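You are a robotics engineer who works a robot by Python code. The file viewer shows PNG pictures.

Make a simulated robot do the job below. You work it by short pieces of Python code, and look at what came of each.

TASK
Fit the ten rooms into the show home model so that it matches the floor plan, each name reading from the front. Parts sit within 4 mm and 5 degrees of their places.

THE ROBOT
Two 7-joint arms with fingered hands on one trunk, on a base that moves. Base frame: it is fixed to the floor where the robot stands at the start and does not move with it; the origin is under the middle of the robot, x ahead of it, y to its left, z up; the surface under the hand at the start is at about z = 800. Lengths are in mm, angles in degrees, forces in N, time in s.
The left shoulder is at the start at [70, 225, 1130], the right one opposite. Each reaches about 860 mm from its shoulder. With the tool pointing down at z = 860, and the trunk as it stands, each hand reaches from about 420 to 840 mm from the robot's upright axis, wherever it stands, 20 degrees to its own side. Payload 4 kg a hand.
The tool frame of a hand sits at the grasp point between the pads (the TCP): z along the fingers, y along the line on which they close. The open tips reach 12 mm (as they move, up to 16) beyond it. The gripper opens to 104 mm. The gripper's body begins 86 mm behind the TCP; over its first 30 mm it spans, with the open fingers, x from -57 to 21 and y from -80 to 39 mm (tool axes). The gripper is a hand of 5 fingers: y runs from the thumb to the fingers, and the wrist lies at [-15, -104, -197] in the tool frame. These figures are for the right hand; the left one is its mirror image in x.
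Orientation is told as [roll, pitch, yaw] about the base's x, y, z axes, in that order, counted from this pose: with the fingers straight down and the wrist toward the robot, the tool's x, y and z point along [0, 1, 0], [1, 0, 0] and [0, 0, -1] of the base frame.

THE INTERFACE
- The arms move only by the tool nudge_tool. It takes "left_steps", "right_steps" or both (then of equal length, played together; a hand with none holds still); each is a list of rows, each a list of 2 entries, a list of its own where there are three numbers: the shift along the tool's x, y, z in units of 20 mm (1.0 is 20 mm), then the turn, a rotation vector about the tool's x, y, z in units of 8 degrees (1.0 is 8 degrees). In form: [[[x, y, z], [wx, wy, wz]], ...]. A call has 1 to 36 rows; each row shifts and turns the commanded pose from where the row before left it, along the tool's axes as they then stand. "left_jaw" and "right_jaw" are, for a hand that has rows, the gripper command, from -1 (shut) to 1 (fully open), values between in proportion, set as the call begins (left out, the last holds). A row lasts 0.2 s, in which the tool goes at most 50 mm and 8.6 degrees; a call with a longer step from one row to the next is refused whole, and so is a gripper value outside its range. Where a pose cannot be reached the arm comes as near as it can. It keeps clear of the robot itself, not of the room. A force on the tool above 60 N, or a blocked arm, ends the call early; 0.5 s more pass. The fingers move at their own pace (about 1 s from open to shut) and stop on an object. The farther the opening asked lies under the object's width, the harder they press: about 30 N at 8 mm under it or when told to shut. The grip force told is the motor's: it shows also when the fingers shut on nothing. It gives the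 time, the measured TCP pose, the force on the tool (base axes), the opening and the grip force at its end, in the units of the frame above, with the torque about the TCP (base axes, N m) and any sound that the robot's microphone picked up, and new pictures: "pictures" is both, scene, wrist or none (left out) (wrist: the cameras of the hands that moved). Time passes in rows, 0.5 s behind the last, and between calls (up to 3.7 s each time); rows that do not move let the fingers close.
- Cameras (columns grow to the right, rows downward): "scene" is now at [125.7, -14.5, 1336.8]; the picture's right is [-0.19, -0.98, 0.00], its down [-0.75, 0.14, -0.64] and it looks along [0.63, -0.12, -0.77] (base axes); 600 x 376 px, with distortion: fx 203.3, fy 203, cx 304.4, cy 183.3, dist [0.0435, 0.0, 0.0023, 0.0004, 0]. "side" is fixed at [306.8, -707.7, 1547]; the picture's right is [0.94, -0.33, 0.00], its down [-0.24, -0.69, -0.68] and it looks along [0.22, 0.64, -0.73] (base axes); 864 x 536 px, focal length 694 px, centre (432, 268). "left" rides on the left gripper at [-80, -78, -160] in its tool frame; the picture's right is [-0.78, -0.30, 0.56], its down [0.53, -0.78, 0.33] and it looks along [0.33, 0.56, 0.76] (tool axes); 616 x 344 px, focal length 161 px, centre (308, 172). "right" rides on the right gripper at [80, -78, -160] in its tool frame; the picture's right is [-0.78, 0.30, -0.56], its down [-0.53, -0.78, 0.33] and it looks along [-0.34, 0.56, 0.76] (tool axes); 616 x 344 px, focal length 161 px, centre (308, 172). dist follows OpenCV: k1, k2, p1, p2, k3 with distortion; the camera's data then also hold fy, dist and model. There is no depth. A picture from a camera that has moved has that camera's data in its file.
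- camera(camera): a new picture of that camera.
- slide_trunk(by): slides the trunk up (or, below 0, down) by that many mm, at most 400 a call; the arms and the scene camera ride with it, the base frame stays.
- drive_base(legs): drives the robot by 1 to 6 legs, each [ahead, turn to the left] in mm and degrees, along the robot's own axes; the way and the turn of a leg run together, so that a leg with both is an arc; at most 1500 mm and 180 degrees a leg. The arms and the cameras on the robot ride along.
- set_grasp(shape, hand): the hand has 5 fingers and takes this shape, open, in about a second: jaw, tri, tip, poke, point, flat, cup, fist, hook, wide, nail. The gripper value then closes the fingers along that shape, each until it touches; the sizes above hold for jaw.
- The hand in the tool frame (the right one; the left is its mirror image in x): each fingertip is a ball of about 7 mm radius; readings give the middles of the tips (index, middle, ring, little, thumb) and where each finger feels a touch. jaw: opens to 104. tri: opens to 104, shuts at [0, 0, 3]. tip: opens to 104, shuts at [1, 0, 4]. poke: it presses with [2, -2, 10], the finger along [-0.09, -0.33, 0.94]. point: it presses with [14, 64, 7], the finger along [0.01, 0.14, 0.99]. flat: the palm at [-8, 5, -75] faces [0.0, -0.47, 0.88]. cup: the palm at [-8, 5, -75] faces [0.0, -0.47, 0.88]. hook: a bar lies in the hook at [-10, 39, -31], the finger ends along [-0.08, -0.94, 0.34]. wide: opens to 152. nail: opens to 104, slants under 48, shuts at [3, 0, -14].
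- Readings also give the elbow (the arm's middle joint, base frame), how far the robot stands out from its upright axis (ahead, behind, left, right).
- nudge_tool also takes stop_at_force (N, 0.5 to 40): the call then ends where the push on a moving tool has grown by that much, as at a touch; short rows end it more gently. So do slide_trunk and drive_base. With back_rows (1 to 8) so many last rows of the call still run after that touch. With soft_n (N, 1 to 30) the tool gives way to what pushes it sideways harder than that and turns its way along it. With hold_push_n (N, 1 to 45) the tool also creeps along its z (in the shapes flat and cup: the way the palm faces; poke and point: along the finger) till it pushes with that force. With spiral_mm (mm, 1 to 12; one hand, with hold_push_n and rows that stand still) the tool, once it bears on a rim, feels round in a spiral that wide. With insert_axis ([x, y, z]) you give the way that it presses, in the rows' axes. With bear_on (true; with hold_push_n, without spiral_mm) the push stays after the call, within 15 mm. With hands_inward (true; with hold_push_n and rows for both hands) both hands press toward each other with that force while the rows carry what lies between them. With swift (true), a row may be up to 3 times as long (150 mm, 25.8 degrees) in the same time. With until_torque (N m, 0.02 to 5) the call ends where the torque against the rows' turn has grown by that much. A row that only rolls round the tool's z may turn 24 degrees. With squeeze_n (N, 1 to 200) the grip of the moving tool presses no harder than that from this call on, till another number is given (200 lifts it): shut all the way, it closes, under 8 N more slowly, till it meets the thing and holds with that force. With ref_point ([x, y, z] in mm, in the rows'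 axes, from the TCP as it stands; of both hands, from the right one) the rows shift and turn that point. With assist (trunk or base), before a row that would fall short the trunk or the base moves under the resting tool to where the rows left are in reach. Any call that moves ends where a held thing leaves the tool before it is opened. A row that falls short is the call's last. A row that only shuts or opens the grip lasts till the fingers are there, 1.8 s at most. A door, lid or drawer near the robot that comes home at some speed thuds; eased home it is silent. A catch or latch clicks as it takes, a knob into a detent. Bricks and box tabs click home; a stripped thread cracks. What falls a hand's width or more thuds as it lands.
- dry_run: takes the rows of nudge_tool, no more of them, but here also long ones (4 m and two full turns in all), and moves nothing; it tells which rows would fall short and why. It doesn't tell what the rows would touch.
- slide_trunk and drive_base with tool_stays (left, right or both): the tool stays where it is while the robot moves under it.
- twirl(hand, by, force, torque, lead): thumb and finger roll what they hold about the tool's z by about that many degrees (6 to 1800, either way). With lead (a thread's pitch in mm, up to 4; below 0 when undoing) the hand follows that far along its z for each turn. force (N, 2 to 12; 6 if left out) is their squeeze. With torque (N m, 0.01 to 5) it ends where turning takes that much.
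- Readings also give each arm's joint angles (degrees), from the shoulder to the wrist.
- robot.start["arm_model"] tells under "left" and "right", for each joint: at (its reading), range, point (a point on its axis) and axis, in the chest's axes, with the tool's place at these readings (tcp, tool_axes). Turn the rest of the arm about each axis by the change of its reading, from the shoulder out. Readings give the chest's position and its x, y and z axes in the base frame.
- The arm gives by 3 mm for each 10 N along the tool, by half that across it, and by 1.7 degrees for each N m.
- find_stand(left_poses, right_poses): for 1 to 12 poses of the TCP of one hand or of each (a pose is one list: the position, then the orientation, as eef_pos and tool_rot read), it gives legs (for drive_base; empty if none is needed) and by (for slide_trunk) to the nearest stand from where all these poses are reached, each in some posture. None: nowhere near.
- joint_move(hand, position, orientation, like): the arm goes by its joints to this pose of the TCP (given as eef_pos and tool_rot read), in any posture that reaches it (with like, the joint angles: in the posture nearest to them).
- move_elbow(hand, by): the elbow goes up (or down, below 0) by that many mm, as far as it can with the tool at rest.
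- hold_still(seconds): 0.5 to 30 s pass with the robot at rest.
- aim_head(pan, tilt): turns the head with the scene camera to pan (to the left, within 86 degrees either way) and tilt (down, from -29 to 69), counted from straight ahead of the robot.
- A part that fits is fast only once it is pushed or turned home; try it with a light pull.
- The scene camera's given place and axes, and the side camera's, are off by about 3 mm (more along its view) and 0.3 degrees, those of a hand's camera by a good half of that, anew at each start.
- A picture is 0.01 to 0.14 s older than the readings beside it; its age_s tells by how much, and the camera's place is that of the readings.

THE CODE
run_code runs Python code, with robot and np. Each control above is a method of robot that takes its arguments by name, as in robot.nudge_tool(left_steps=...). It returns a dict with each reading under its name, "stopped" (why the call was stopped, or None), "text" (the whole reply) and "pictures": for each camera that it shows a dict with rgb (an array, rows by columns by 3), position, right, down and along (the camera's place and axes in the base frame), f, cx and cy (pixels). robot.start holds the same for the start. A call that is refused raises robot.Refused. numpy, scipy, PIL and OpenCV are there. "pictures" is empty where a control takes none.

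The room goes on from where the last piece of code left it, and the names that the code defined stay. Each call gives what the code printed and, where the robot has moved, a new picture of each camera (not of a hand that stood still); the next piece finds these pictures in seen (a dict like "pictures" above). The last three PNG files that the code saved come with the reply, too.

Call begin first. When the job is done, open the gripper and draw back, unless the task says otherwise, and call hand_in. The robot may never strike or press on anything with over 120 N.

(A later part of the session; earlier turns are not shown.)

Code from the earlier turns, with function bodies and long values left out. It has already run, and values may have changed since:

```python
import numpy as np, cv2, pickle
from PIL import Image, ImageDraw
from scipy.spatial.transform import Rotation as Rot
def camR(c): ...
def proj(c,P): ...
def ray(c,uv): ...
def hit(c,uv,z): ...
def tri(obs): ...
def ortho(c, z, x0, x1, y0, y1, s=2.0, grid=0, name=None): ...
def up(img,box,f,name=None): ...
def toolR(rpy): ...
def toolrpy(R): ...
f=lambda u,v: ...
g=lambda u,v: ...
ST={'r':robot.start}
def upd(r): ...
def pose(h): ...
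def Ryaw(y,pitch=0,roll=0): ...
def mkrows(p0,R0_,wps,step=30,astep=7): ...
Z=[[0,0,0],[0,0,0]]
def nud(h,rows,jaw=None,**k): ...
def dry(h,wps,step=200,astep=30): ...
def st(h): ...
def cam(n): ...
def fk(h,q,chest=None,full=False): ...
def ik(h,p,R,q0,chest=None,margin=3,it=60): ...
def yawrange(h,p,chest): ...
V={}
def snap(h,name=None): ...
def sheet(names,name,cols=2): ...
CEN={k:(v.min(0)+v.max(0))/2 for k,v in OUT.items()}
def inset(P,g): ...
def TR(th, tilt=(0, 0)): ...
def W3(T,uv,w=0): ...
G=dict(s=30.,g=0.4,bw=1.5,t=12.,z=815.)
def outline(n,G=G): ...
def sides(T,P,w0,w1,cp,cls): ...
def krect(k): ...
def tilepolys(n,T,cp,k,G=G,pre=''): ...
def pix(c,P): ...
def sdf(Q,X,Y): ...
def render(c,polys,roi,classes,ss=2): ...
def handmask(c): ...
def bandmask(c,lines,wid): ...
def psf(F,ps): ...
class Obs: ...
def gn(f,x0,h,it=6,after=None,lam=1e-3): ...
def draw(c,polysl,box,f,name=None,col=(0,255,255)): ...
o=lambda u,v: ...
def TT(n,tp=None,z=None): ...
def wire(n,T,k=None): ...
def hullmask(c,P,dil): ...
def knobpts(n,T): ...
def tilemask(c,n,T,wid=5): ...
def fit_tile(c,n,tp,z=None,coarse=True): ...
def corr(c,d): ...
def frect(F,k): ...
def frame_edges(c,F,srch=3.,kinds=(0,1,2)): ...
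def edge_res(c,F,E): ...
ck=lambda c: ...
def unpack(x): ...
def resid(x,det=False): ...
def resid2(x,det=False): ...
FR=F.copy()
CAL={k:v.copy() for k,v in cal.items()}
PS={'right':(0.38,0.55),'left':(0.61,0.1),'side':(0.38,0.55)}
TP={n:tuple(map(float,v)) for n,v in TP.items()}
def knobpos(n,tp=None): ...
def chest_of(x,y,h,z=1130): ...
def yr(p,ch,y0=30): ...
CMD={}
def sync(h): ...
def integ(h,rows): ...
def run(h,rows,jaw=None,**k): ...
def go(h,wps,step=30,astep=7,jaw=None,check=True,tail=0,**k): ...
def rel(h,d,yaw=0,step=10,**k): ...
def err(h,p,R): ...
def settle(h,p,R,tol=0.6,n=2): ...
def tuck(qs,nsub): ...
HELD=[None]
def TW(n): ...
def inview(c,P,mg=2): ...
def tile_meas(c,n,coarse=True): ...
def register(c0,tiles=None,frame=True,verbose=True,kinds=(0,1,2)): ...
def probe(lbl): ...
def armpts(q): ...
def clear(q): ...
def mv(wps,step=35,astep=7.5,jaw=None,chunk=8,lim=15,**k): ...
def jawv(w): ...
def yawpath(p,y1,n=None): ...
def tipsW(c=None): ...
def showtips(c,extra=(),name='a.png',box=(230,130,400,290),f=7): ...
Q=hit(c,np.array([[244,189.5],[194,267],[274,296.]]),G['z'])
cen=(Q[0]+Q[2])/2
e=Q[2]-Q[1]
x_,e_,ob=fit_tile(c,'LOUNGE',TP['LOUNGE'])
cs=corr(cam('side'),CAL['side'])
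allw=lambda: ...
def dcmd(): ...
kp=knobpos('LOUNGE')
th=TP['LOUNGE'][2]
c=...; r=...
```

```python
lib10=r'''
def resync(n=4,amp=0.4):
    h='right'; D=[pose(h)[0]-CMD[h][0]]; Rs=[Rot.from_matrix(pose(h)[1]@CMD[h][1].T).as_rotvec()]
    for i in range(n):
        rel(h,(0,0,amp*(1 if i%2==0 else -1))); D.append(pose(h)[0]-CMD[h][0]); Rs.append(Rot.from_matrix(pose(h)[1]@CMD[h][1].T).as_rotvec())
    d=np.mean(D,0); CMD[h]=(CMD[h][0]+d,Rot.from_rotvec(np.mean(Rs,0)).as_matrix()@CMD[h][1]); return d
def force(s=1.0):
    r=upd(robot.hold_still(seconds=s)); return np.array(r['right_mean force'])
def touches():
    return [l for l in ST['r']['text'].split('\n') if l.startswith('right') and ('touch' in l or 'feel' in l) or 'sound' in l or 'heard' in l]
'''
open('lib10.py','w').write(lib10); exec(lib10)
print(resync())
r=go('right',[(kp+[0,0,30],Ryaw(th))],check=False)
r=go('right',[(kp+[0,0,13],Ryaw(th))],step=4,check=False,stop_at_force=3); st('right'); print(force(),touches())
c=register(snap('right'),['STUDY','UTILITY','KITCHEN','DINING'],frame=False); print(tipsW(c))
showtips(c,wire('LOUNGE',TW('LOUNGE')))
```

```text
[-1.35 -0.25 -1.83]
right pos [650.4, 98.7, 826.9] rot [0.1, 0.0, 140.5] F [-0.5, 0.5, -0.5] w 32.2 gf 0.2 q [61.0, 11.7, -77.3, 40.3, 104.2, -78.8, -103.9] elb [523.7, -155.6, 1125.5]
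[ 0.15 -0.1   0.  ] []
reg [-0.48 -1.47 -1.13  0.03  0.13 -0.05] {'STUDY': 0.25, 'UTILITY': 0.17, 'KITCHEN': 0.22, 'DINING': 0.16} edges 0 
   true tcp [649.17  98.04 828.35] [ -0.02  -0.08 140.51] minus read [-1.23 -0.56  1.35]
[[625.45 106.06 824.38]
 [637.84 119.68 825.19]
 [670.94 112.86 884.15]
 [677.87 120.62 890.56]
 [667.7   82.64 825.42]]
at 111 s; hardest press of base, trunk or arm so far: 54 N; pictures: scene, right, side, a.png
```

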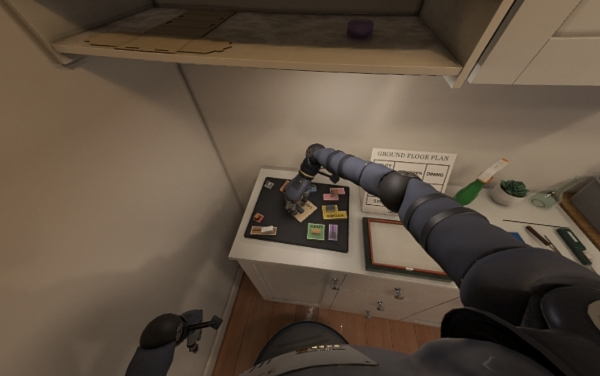

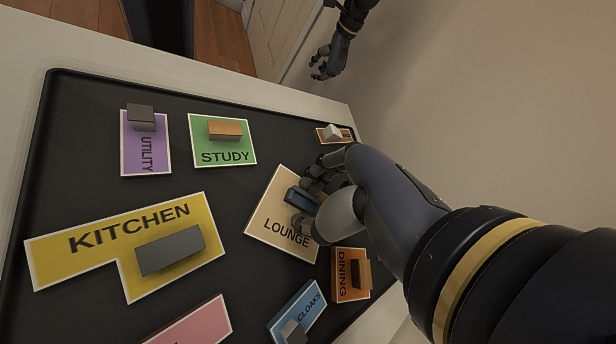

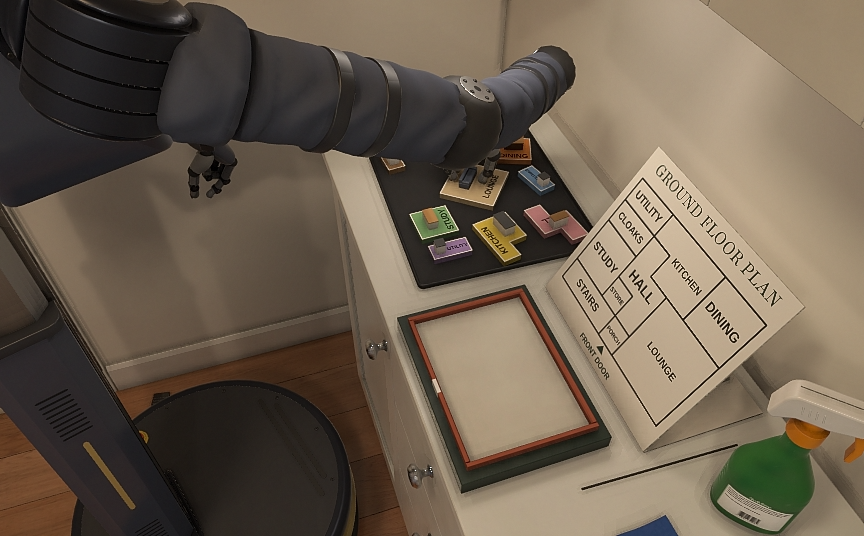

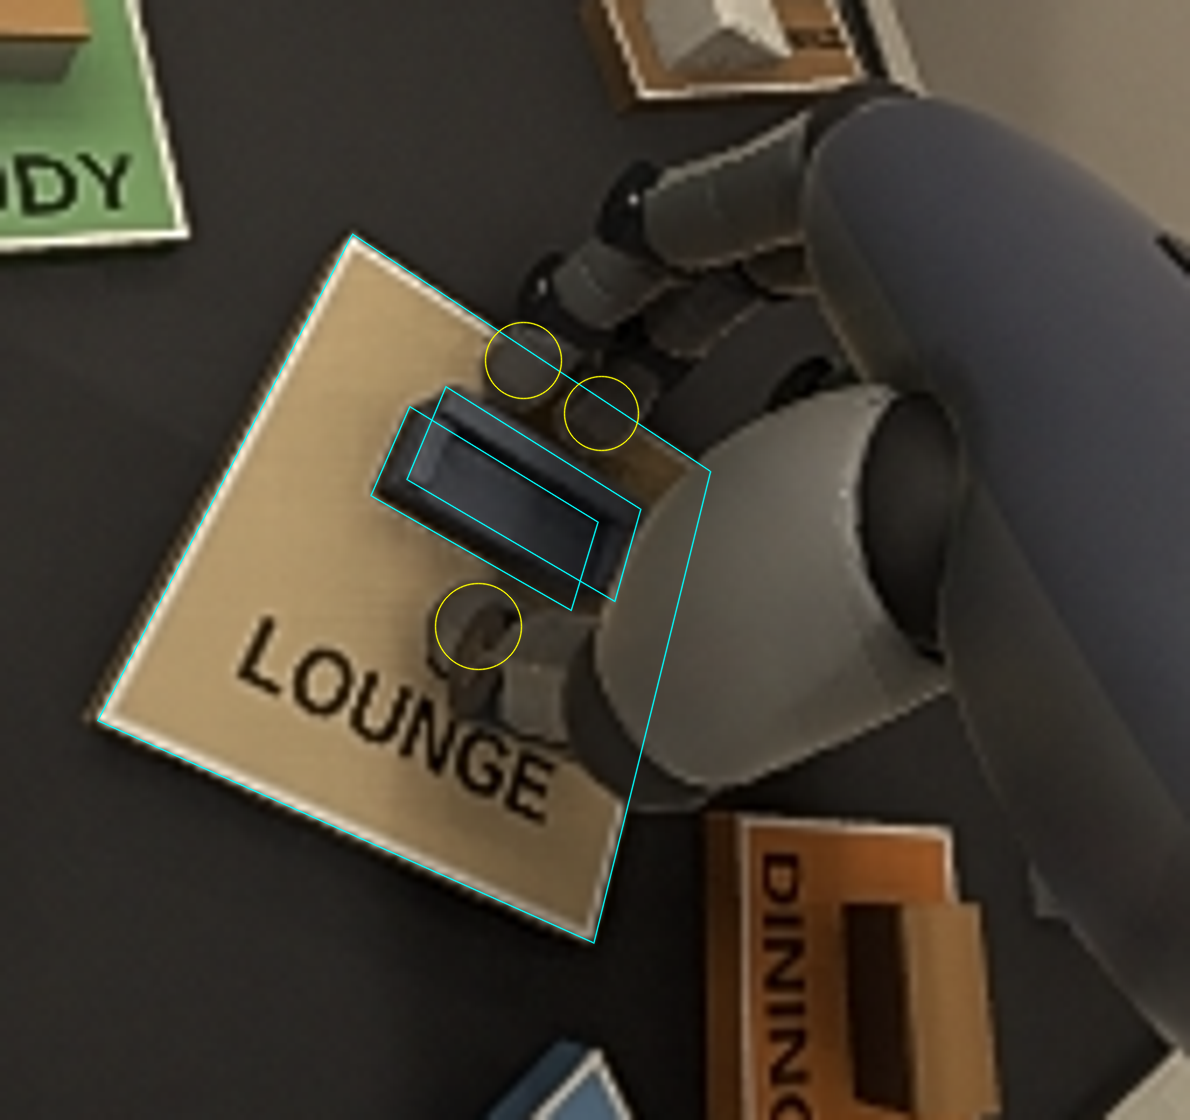

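```python
r=rel('right',(0,0,-1.5),stop_at_force=3); st('right'); print(force(),touches())
r=run('right',[Z]*5,jaw=-1,squeeze_n=10); print(r['text'][r['text'].find('right_eef'):])
c=register(snap('right'),['STUDY','UTILITY','KITCHEN','DINING'],frame=False); print(tipsW(c))
showtips(c,wire('LOUNGE',TW('LOUNGE')))
```

```text
right pos [648.4, 97.8, 824.6] rot [0.1, 0.0, 140.5] F [-0.6, -0.1, -0.4] w 32.2 gf 0.0 q [60.8, 12.0, -77.3, 40.7, 104.1, -78.6, -103.8] elb [524.2, -156.9, 1123.7]
[0.11 0.07 0.08] []
right_eef_pos: [648.4, 97.8, 824.8]
right_tool_rot: [0.1, 0.0, 140.5]
right_ft_force: [-0.7, -0.4, 0.9]
right_mean force: [0.02, 0.1, 0.53]
right_moment: [0.02, -0.01, -0.01]
right_grip_width: 11.9
right_grasp_force: 10.3
right_shape: tri
right_fingertips: [[8.9, 10.6, 4.3], [-9.6, 12.1, 3.5], [-24.8, -7.2, -62.8], [-35.8, -6.5, -68.3], [-0.2, -17.0, 3.0]]
right_touch: [[7.8, 6.4, 4.6], [-9.7, 6.6, 4.5], -, -, [0.7, -11.6, 2.6]]
right_joint angles: [60.8, 12.0, -77.3, 40.7, 104.2, -78.7, -103.8]
right_elbow: [523.3, -158.8, 1124.7]
right joints allow a turn about the tool's z of: [240.0, -20.0]
trunk travel left (down, up): [-774.0, 166.0]
robot x, y, heading: [100.0, -3.3, 17.1]
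stands out: [677.0, 270.0, 365.0, 348.0]
chest position: [101.8, 0.4, 1279.9]
chest axes: [[0.9552, 0.2961, -0.0001], [-0.2961, 0.9552, -0.0001], [0.0001, 0.0001, 1.0]]
head pan, tilt: [-10.8, 50.2]
hardest press of base, trunk or arm so far: 54 N
stops so far: 2
reg [-0.46  0.05 -0.47  0.07  0.07 -0.03] {'STUDY': 0.07, 'UTILITY': 0.07, 'KITCHEN': 0.04, 'DINING': 0.06} edges 0 
   true tcp [648.25  97.39 825.07] [  0.05  -0.08 140.54] minus read [-0.15 -0.41  0.27]
[[634.4   97.26 820.79]
 [645.   112.49 821.58]
 [669.68 111.95 887.83]
 [676.14 120.89 893.33]
 [661.5   86.74 822.04]]
at 114 s; hardest press of base, trunk or arm so far: 54 N; pictures: scene, right, side, a.png
```

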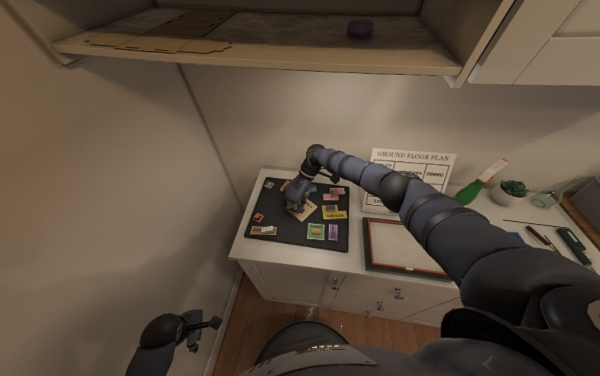

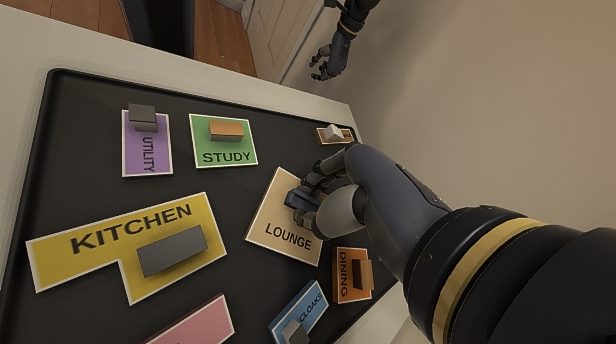

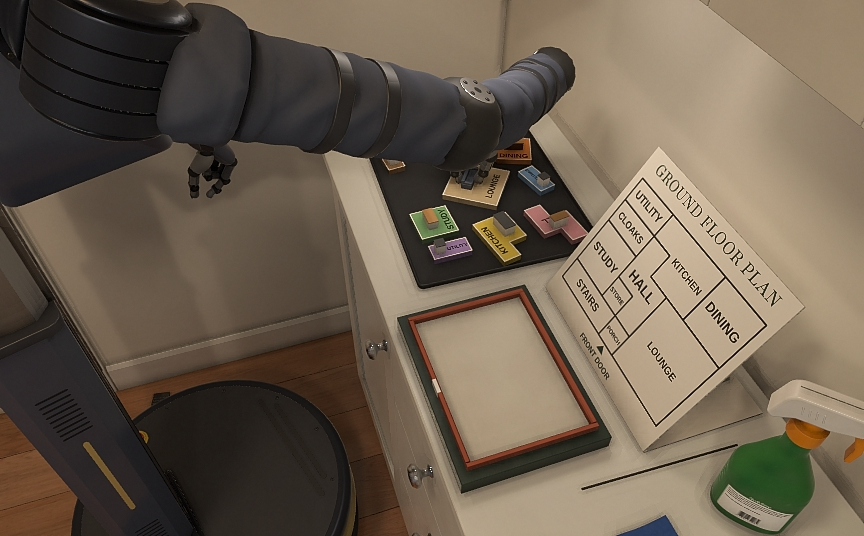

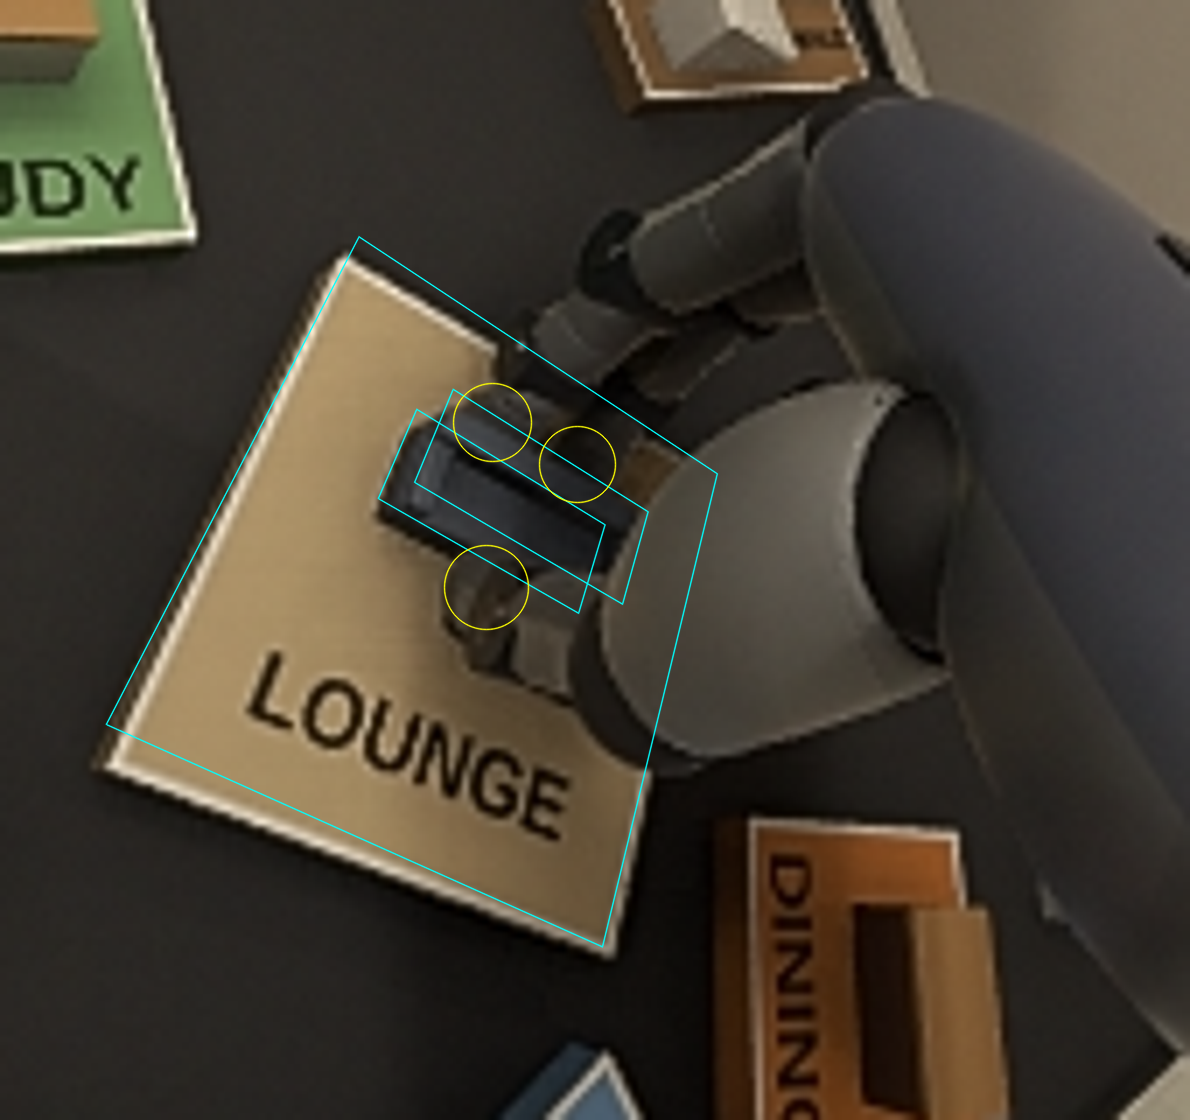

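```python
lib11=r'''
HANDR=np.array([(289,208),(292,186),(298,172),(311,158),(343,136),(378,143),(452,203),(520,203),(616,222),(616,344),(422,344),(398,287),(362,237),(315,244),(293,228)])
GR={}
def T6(x): return (np.array(x[:3]),TR(x[3],x[4:6]))
def x6(T):
    p,R=T; w=R[:,2]; rv=np.cross([0,0,1.],w); s_=np.linalg.norm(rv); rv=rv/max(s_,1e-12)*np.degrees(np.arcsin(s_))
    R2=Rot.from_rotvec(-rv,degrees=True).as_matrix()@R
    return np.r_[p,np.degrees(np.arctan2(R2[1,1],R2[0,1])),rv[:2]]
def fit6(c,n,x0,sz=0.6,stilt=1.5,passes=((1.5,10),(0.7,6),(0,4)),inner=False):
    ps=PS[ck(c)]; x=np.array(x0,float); x0=x.copy()
    for sm,wid in passes:
        T=T6(x); m,tot=tilemask(c,n,T,wid)
        if inner and sm==0:
            mm=np.zeros_like(m); cv2.fillPoly(mm,[np.round(pix(c,W3(T,inset(outline(n),0.5)))*16).astype(np.int32)],1,8,4); m&=mm
        f0=lambda x: tilepolys(n,T6(x),c['position'],None)
        ob=Obs(c,m,f0(x),sm)
        if sm>1:
            y=gn(lambda y:ob.res(f0(np.r_[y[0],y[1],x[2],y[2],x[4:]]),ps),x[[0,1,3]],[.3,.3,.4],it=8,after=ob.rew); x[[0,1,3]]=y
        else:
            x=gn(lambda x:np.r_[ob.res(f0(x),ps)/25,(x[2]-x0[2])/sz,(x[4:]-x0[4:])/stilt],x,[.2,.2,.2,.3,.4,.4],it=7,after=ob.rew)
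    return x,ob
def calcam(c0):
    c=corr(c0,CAL[ck(c0)]); c['true']=c0['tcp']; return c
def toT(tool,g): return (tool[0]+tool[1]@g[0],tool[1]@g[1])
def toG(tool,T): return (tool[1].T@(T[0]-tool[0]),tool[1].T@T[1])
def inhand(n,show='a.png',c=None,**k):
    c=c or calcam(snap('right')); x0=x6(toT(c['true'],GR[n]))
    x,ob=fit6(c,n,x0,**k); GR[n]=toG(c['true'],T6(x))
    print('inhand',n,'change',x-x0,'now',x,'rms',np.sqrt((ob.r**2).mean()).round(1),'in tool',GR[n][0])
    if show: showtips(c,wire(n,T6(x))[:1],show,box=(220,130,390,290))
    return x
def tool_for(n,T):
    g=GR[n]; R=T[1]@g[1].T; return (T[0]-R@g[0],R)
'''
open('lib11.py','w').write(lib11); exec(lib11)
n='LOUNGE'; HELD[0]=n
GR[n]=toG(c['true'],TW(n)); inhand(n,None,c,sz=0.2,stilt=.3)
r=rel('right',(0,0,30),step=6); st('right'); print(force(),touches())
inhand(n);
```

```text
inhand LOUNGE change [ 2.69 -1.1  -0.76  2.85  0.79  0.6 ] now [661.47  88.78 813.65 143.35   0.79   0.6 ] rms 25.3 in tool [ -1.76 -15.69  11.39]
right pos [650.3, 95.6, 858.0] rot [0.1, 0.1, 140.5] F [0.5, 0.0, -0.8] w 12.1 gf 9.9 q [63.6, 15.7, -78.9, 48.2, 106.2, -79.2, -98.9] elb [531.9, -173.1, 1140.9]
[-0.06 -0.08 -0.66] ['right_touch: [[8.6, 6.1, 4.0], [-8.3, 5.8, 2.9], -, -, [1.1, -11.9, 3.1]]']
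inhand LOUNGE change [ 0.03  2.03 -3.19 -0.86  1.85  0.43] now [663.05  90.1  842.32 142.45   2.56   0.99] rms 31.8 in tool [ -3.36 -14.42  14.58]
at 117 s; hardest press of base, trunk or arm so far: 54 N; pictures: scene, right, side, a.png
```

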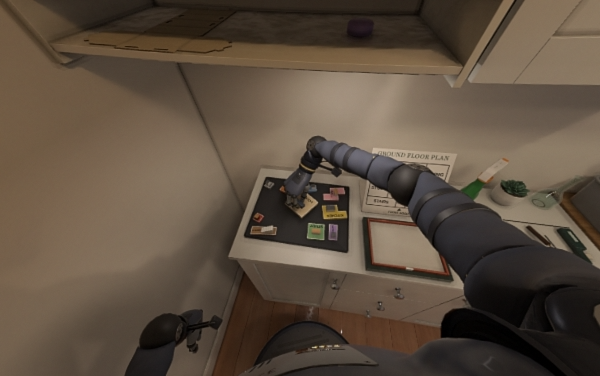

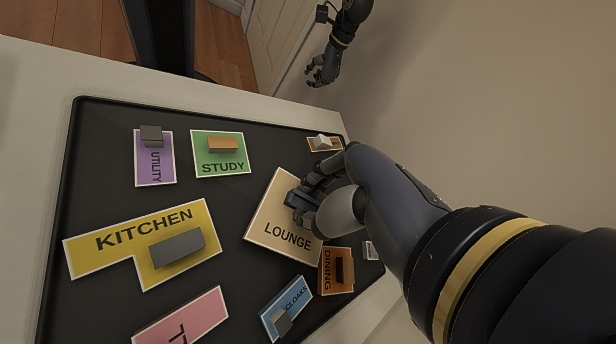

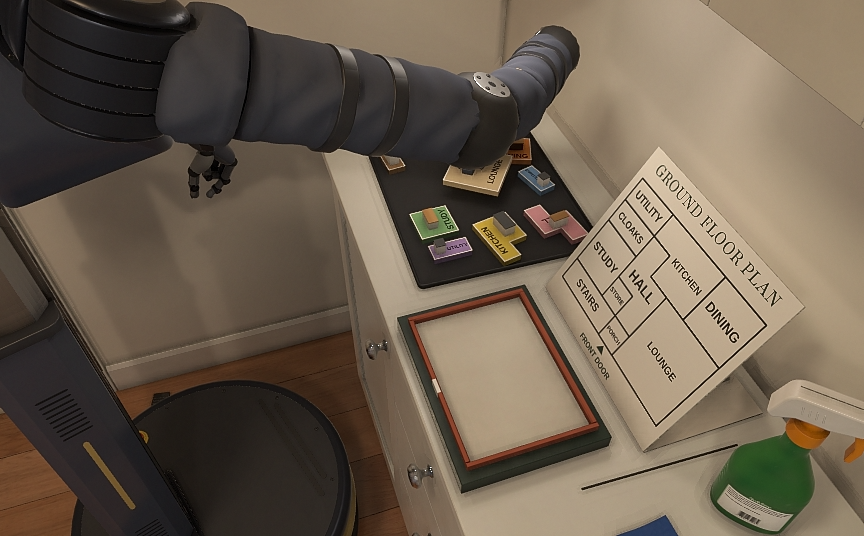

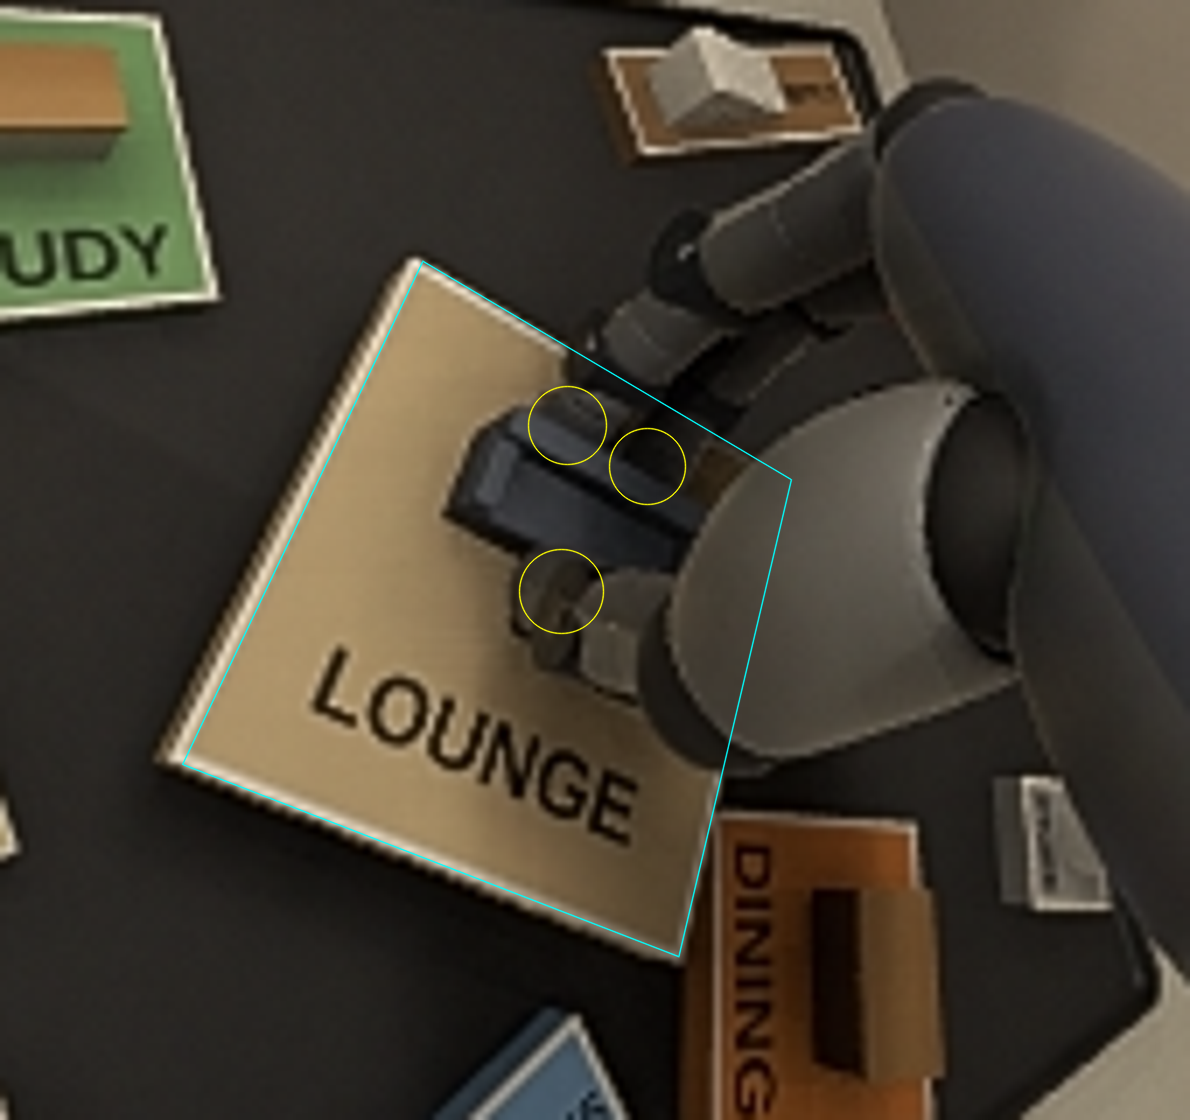

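```python
lib12=r'''
class Obs:
    def __init__(s,c,mask,polys,sm=0.0):
        s.c=c; ys,xs=np.nonzero(mask); s.n=len(ys)
        if s.n<20: return
        s.roi=(max(xs.min()-5,0),max(ys.min()-5,0),min(xs.max()+6,mask.shape[1]),min(ys.max()+6,mask.shape[0]))
        x0,y0,x1,y1=s.roi; s.m=mask[y0:y1,x0:x1]>0; s.img=c['rgb'][y0:y1,x0:x1].astype(np.float32); s.sm=sm
        if sm: s.img=cv2.GaussianBlur(s.img,(0,0),sm)
        s.I=s.img[s.m]; s.classes=['bg']+sorted(set(p[0] for p in polys)); s.w=np.ones(s.n); s.L=np.ones(s.n)
        s.prior=np.tile(s.I.mean(0),(len(s.classes),1)); s.lam=np.full(len(s.classes),0.02)
        if 'f' in s.classes:
            P=[p[1] for p in polys if p[0]=='f'][-1]; mm=np.zeros(mask.shape,np.uint8); cv2.fillPoly(mm,[np.round(pix(c,P)).astype(np.int32)],1); mm&=handmask(c)
            mb=mask>0; sel=(mm>0)&(cv2.dilate(mask,np.ones((5,5),np.uint8))>0)
            fill=np.median(c['rgb'][sel],0) if sel.sum()>5 else s.I.mean(0)
            for i,k in enumerate(s.classes):
                if k=='b': s.prior[i]=np.array([1,.93,.81])*min(235,max(150,np.percentile(c['rgb'][mb][:,0],97))); s.lam[i]=6
                if k=='f': s.prior[i]=fill; s.lam[i]=5
                if k in('su','sv'): s.prior[i]=fill*.42; s.lam[i]=15
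    def res(s,polys,ps,c=None,show=False):
        F=psf(render(c or s.c,polys,s.roi,s.classes),ps)
        if s.sm: F=np.array([cv2.GaussianBlur(f,(0,0),s.sm) for f in F])
        A=F[:,s.m].T.astype(float); A0=A; A=A*s.L[:,None]; Aw=A*s.w[:,None]
        C=np.linalg.solve(Aw.T@Aw+np.diag(s.lam),Aw.T@(s.I*s.w[:,None])+s.lam[:,None]*s.prior); s.C=C
        s.M=A0@C; r=A@C-s.I; s.r=r
        if show: return np.clip(np.einsum('khw,kc->hwc',F,C),0,255).astype(np.uint8)
        return np.r_[(r*s.w[:,None]).ravel(),(np.sqrt(s.lam)[:,None]*(C-s.prior)).ravel()]
    def rew(s,k=20):
        a=np.zeros(s.m.shape,np.float32); b=a.copy(); a[s.m]=(s.I*s.M).sum(1)*s.w; b[s.m]=(s.M*s.M).sum(1)*s.w
        a=cv2.GaussianBlur(a,(0,0),6); b=cv2.GaussianBlur(b,(0,0),6); L=np.clip((a[s.m]+1)/(b[s.m]+1),.45,1.6); s.L=L/np.percentile(L,75)
        s.w=1/np.sqrt(1+(np.linalg.norm(s.M*L[:,None]-s.I,axis=1)/k)**2)
'''
open('lib12.py','w').write(lib12); exec(lib12)
GR[n]=(np.array([-1.0,-15.5,11.0]),toG(pose('right'),T6([0,0,0,143.3,0,0]))[1])
inhand(n);
r=mv([((640,120,880),Ryaw(100))]); inhand(n,'b.png');
```

```text
inhand LOUNGE change [-0.18 -0.27 -0.6  -1.42  1.7  -1.32] now [662.2   87.33 845.29 141.88   1.7   -1.32] rms 14.4 in tool [ -0.68 -15.53  11.6 ]
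inhand LOUNGE change [ 0.12  0.87  0.04  0.    0.3  -0.43] now [643.76 103.38 869.74 101.29   0.75  -2.63] rms 17.6 in tool [ -0.94 -14.7   11.56]
at 118 s; hardest press of base, trunk or arm so far: 54 N; pictures: scene, right, side, a.png, b.png
```

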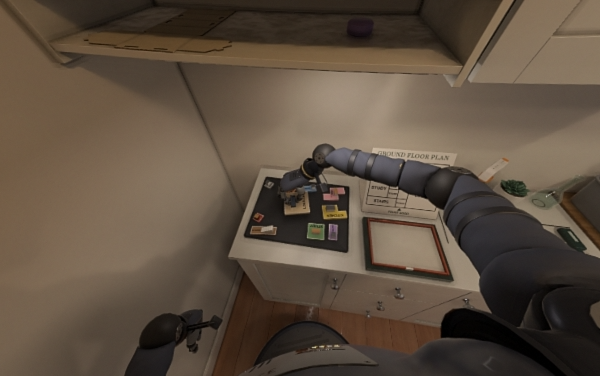

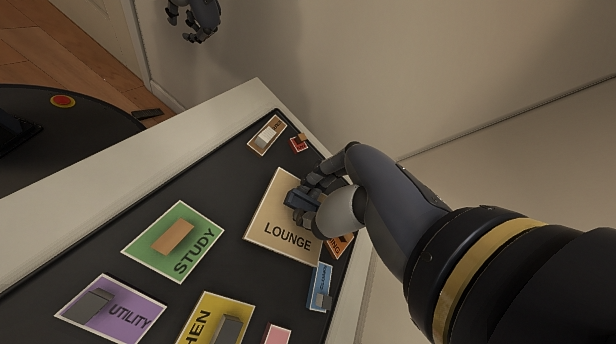

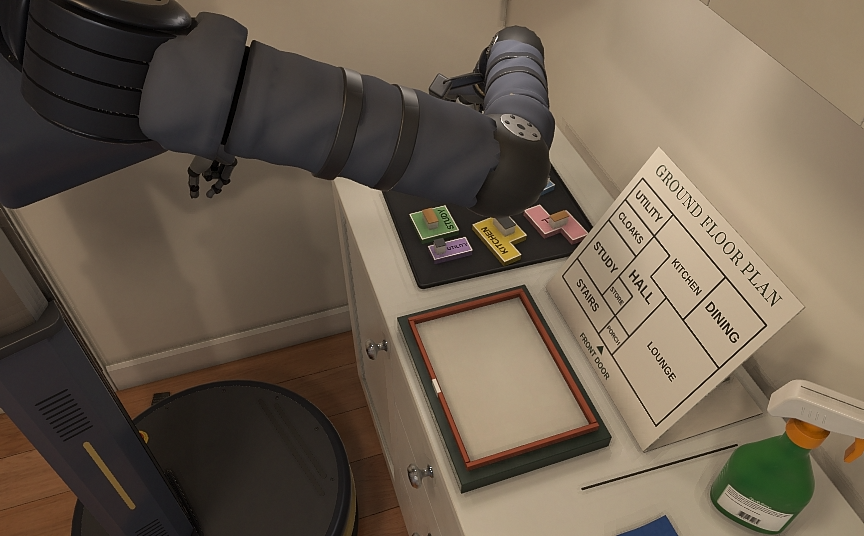

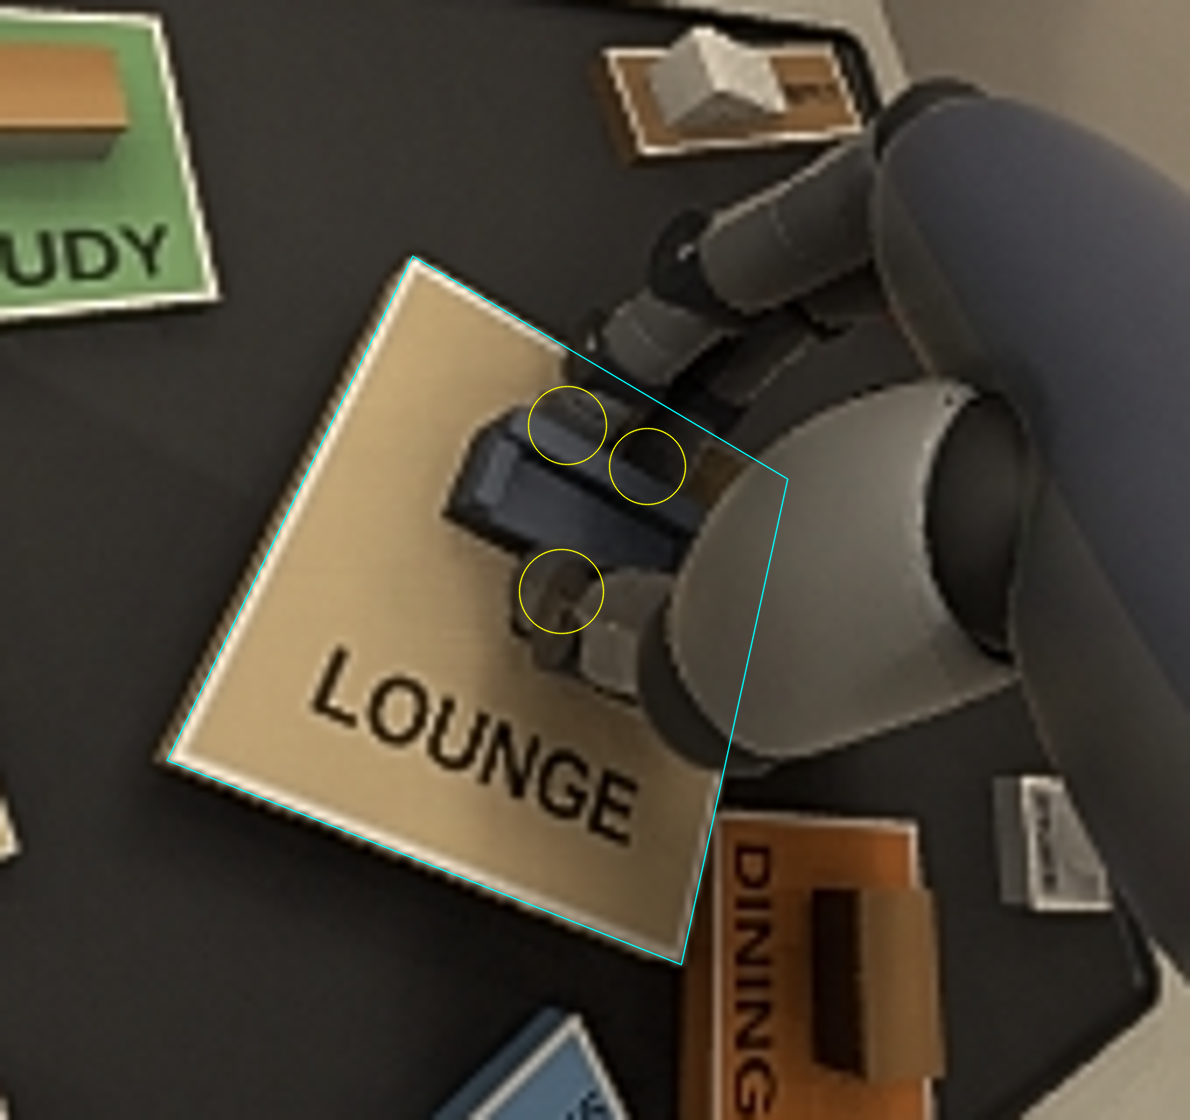

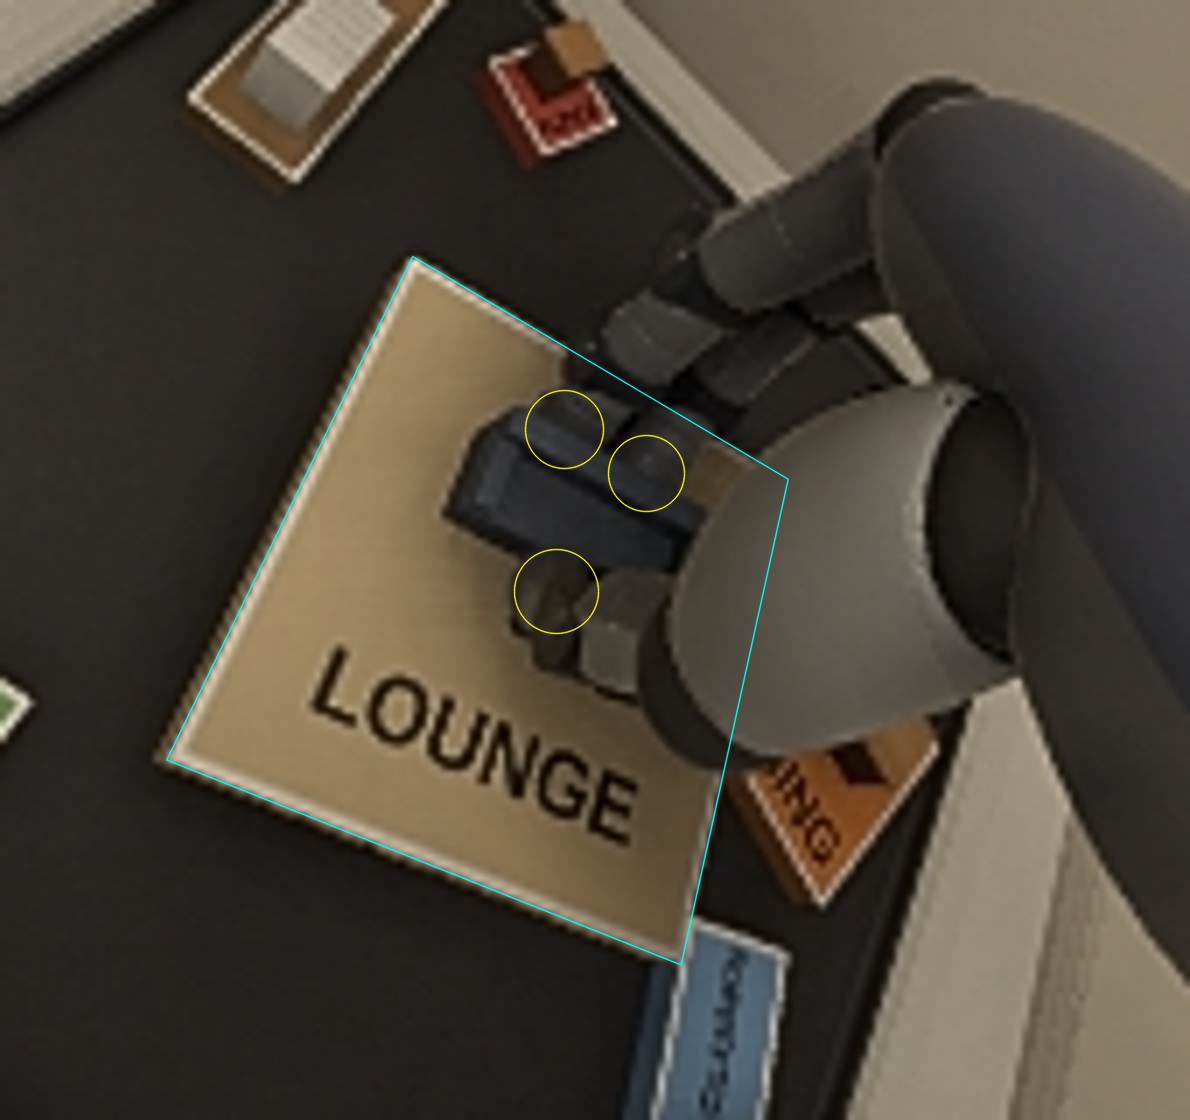

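```python
EX=[]
for k,c_ in V.items():
    if c_.get('hand')=='right' and 'tcp' in c_:
        p,R=c_['tcp']; EX.append((R.T@(c_['position']-p),R.T@camR(c_).T)); print(k,EX[-1][0],Rot.from_matrix(EX[0][1].T@EX[-1][1]).as_rotvec(degrees=True))
EXp=np.mean([e[0] for e in EX],0); EXR=Rot.from_matrix([e[1] for e in EX]).mean().as_matrix()
lib13=r'''
def snap(h='right',name=None):
    c=cam(h); c['hand']=h
    U,S_,Vt=np.linalg.svd(camR(c)); R=(U@Vt).T@EXR.T; c['tcp']=(c['position']-R@EXp,R)
    if name: V[name]=c
    return c
def FT():  # frame pose at the height of the tile tops
    return (np.array([FR[0],FR[1],FR[11]+G['t']]),TR(FR[2]))
def slot(n,du=0,dv=0,dz=0,dth=0):
    uv=(CEN[n]-[3.5,2.5])*30+[du,dv]
    return (W3(FT(),uv,dz)[0],TR(FR[2]+dth))
def offs(n,T):
    S_=slot(n); x=x6(T); return np.r_[S_[1].T@(T[0]-S_[0]),(x[3]-FR[2]+180)%360-180,S_[1].T[:2,:2]@x[4:]]
'''
open('lib13.py','w').write(lib13); exec(lib13)
inhand(n,None)
r=mv([((620,60,890),Ryaw(45)),((560,-150,890),Ryaw(10)),tool_for(n,slot(n,-10,10,30))]); st('right')
c=register(snap(),[],True)
x=inhand(n,'a.png',c); print(offs(n,T6(x)))
```

```text
R2 [  80.43  -76.98 -160.62] [-0. -0.  0.]
R3 [  80.89  -76.24 -161.14] [-0.13 -0.18  0.07]
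R4 [  81.07  -77.7  -160.13] [-0.03 -0.05  0.14]
R5 [  80.4   -79.14 -159.52] [-0.   -0.31  0.  ]
R6 [  79.71  -76.64 -160.13] [-0.04 -0.24  0.1 ]
R7 [  78.82  -77.86 -160.56] [ 0.05 -0.28 -0.15]
R8 [  79.52  -77.19 -160.47] [-0.07 -0.27  0.06]
R9 [  79.87  -77.33 -161.19] [ 0.1  -0.2   0.11]
R10 [  80.85  -77.95 -160.12] [ 0.07 -0.23  0.08]
inhand LOUNGE change [-0.06 -0.42 -0.6  -0.08 -0.19  0.16] now [643.75 103.37 869.76 101.29   0.71  -2.61] rms 18.8 in tool [ -0.81 -15.11  12.16]
right pos [540.8, -319.6, 878.6] rot [2.6, 0.2, -2.0] F [1.5, -0.3, -0.9] w 10.3 gf 9.8 q [22.3, 98.7, -77.7, 126.9, -1.7, -37.7, 110.5] elb [327.1, -510.6, 1310.8]
reg [-1.17  0.19 -0.14 -0.03 -0.01  0.09] {} edges 156 0.05
   true tcp [ 540.93 -319.71  878.  ] [ 2.71  0.29 -1.98] minus read [-0.65  0.92 -0.63]
inhand LOUNGE change [-0.05 -0.02 -0.23  0.14  1.08  2.01] now [ 525.71 -319.44  865.66   -0.54    1.26    2.16] rms 12.5 in tool [ -0.84 -15.16  12.39]
[-9.22 11.83 29.19  0.31 -2.18  1.23]
at 124 s; hardest press of base, trunk or arm so far: 54 N; pictures: scene, right, side, a.png
```

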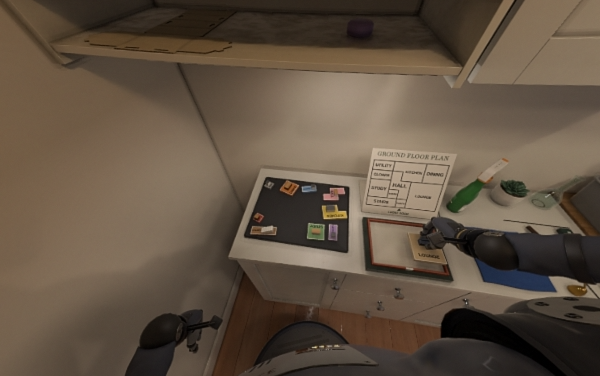

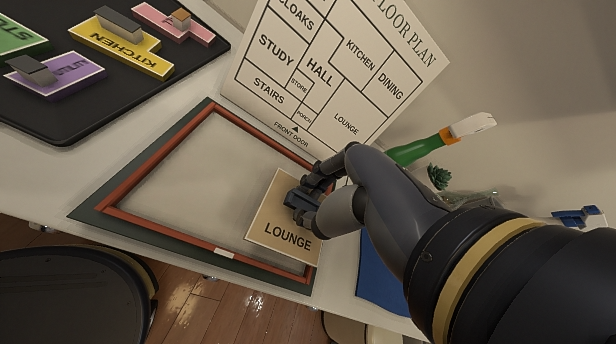

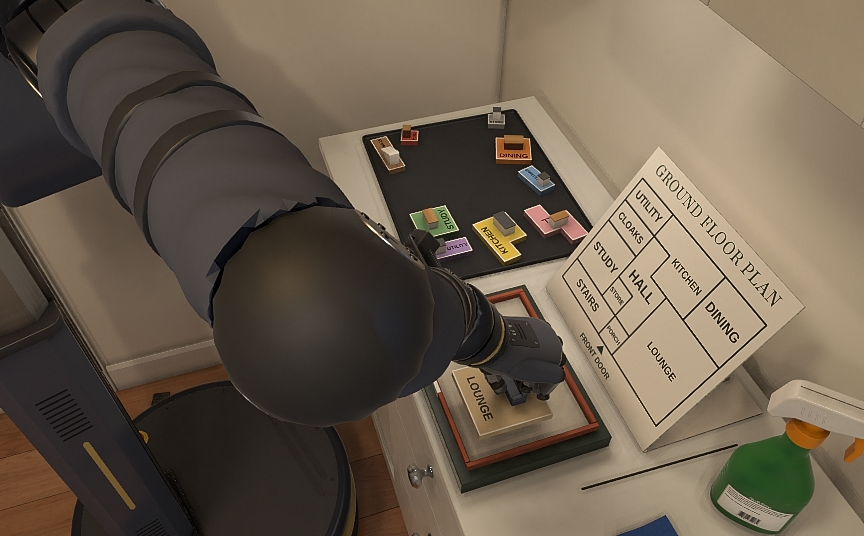

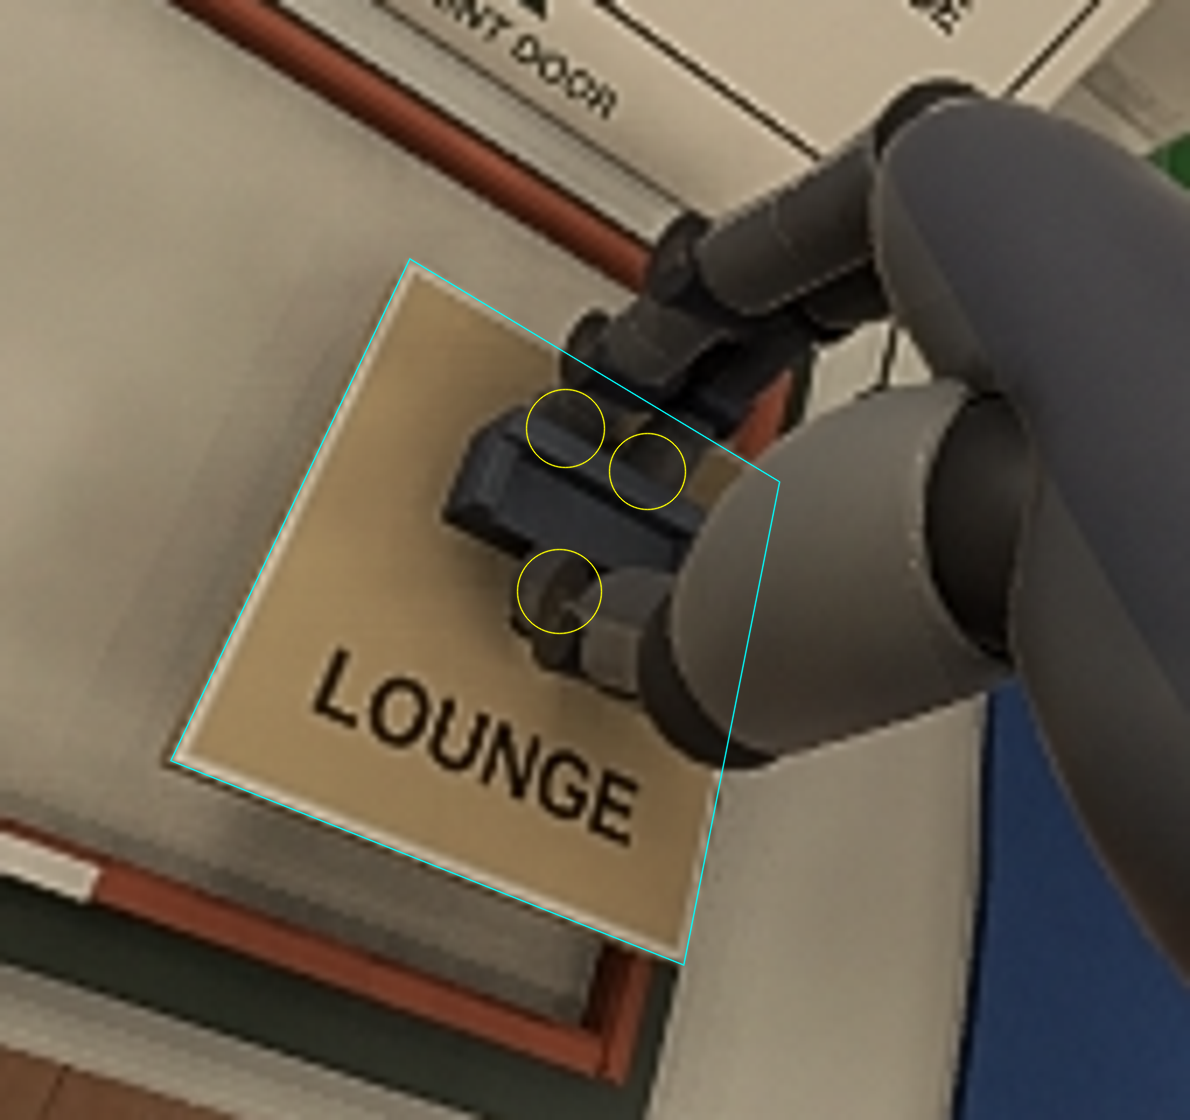

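```python
lib14=r'''
def sidecam(tool=None):
    c=corr(cam('side'),CAL['side']); q=np.array(ST['r']['right_joint angles'])
    p,R=tool or pose('right'); _,_,pts,ax=fk('right',q,None,True); tips=np.array(ST['r']['right_fingertips']); occ=[]
    seg=[(pts[1],pts[3],70,66),(pts[3],pts[5],62,48),(pts[5],p+R@[-15,-40,-110],48,42),(p+R@[-15,-40,-110],p+R@[-15,15,-75],42,40),(p+R@[-25,5,-65],p+R@[-20,10,-45],32,22),(pts[6],p+R@[80,-78,-160],12,26)]
    for i in (0,1):
        seg+=[(p+R@tips[i],p+R@(tips[i]+[0,14,-22]),10,12),(p+R@(tips[i]+[0,14,-22]),p+R@[tips[i][0],38,-70],12,14)]
    seg+=[(p+R@tips[4],p+R@(tips[4]+[0,-12,-25]),10,13),(p+R@(tips[4]+[0,-12,-25]),p+R@[0,-35,-80],13,24)]
    a=np.arange(0,6.28,.4)
    for A,B,ra,rb in seg:
        Q=[]
        for P,r in((A,ra),(B,rb)):
            Q.append(pix(c,P+r*1.05*(np.cos(a)[:,None]*c['right']+np.sin(a)[:,None]*c['down'])))
        occ.append(cv2.convexHull(np.concatenate(Q).astype(np.float32))[:,0])
    c['occ']=occ; return c
def fitm(cs,n,x0,sz=0.6,stilt=1.5,passes=((0.7,6),(0,4))):
    x=np.array(x0,float); x0=x.copy()
    for sm,wid in passes:
        T=T6(x); obs=[]
        for c in cs:
            m,tot=tilemask(c,n,T,wid)
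            if m.sum()>60: obs.append(Obs(c,m,tilepolys(n,T,c['position'],None),sm))
        x=gn(lambda x:np.r_[np.concatenate([ob.res(tilepolys(n,T6(x),ob.c['position'],None),PS[ck(ob.c)]) for ob in obs])/25,(x[2]-x0[2])/sz,(x[4:]-x0[4:])/stilt],x,[.2,.2,.2,.3,.4,.4],it=7,after=lambda:[ob.rew() for ob in obs])
    return x,obs
def showside(cs,wires,name='b.png',box=(390,275,620,500),f=5):
    im=draw(cs,wires,box,f)
    for Q in cs.get('occ',[]): cv2.polylines(im,[np.round((Q+.5-box[:2])*f).astype(np.int32)],True,(255,0,255),1)
    Image.fromarray(im).save(name)
'''
open('lib14.py','w').write(lib14); exec(lib14)
cs=sidecam(c['true'])
x,obs=fitm([c,cs],n,x6(toT(c['true'],GR[n])),sz=2,stilt=3); print(offs(n,T6(x)),[(o_.n,np.sqrt((o_.r**2).mean()).round(1)) for o_ in obs])
GR[n]=toG(c['true'],T6(x)); print(GR[n][0],toolrpy(tool_for(n,slot(n))[1]))
showside(cs,[W3(T6(x),outline(n)),W3(T6(x),outline(n),-12)],box=(430,340,580,480),f=8)
```

```text
[-9.22 11.9  29.27  0.42 -1.89  1.21] [(1005, np.float64(12.0)), (690, np.float64(13.2))]
[ -0.84 -15.09  12.31] [ 1.54 -1.63 -2.39]
at 124 s; hardest press of base, trunk or arm so far: 54 N; pictures: b.png
```

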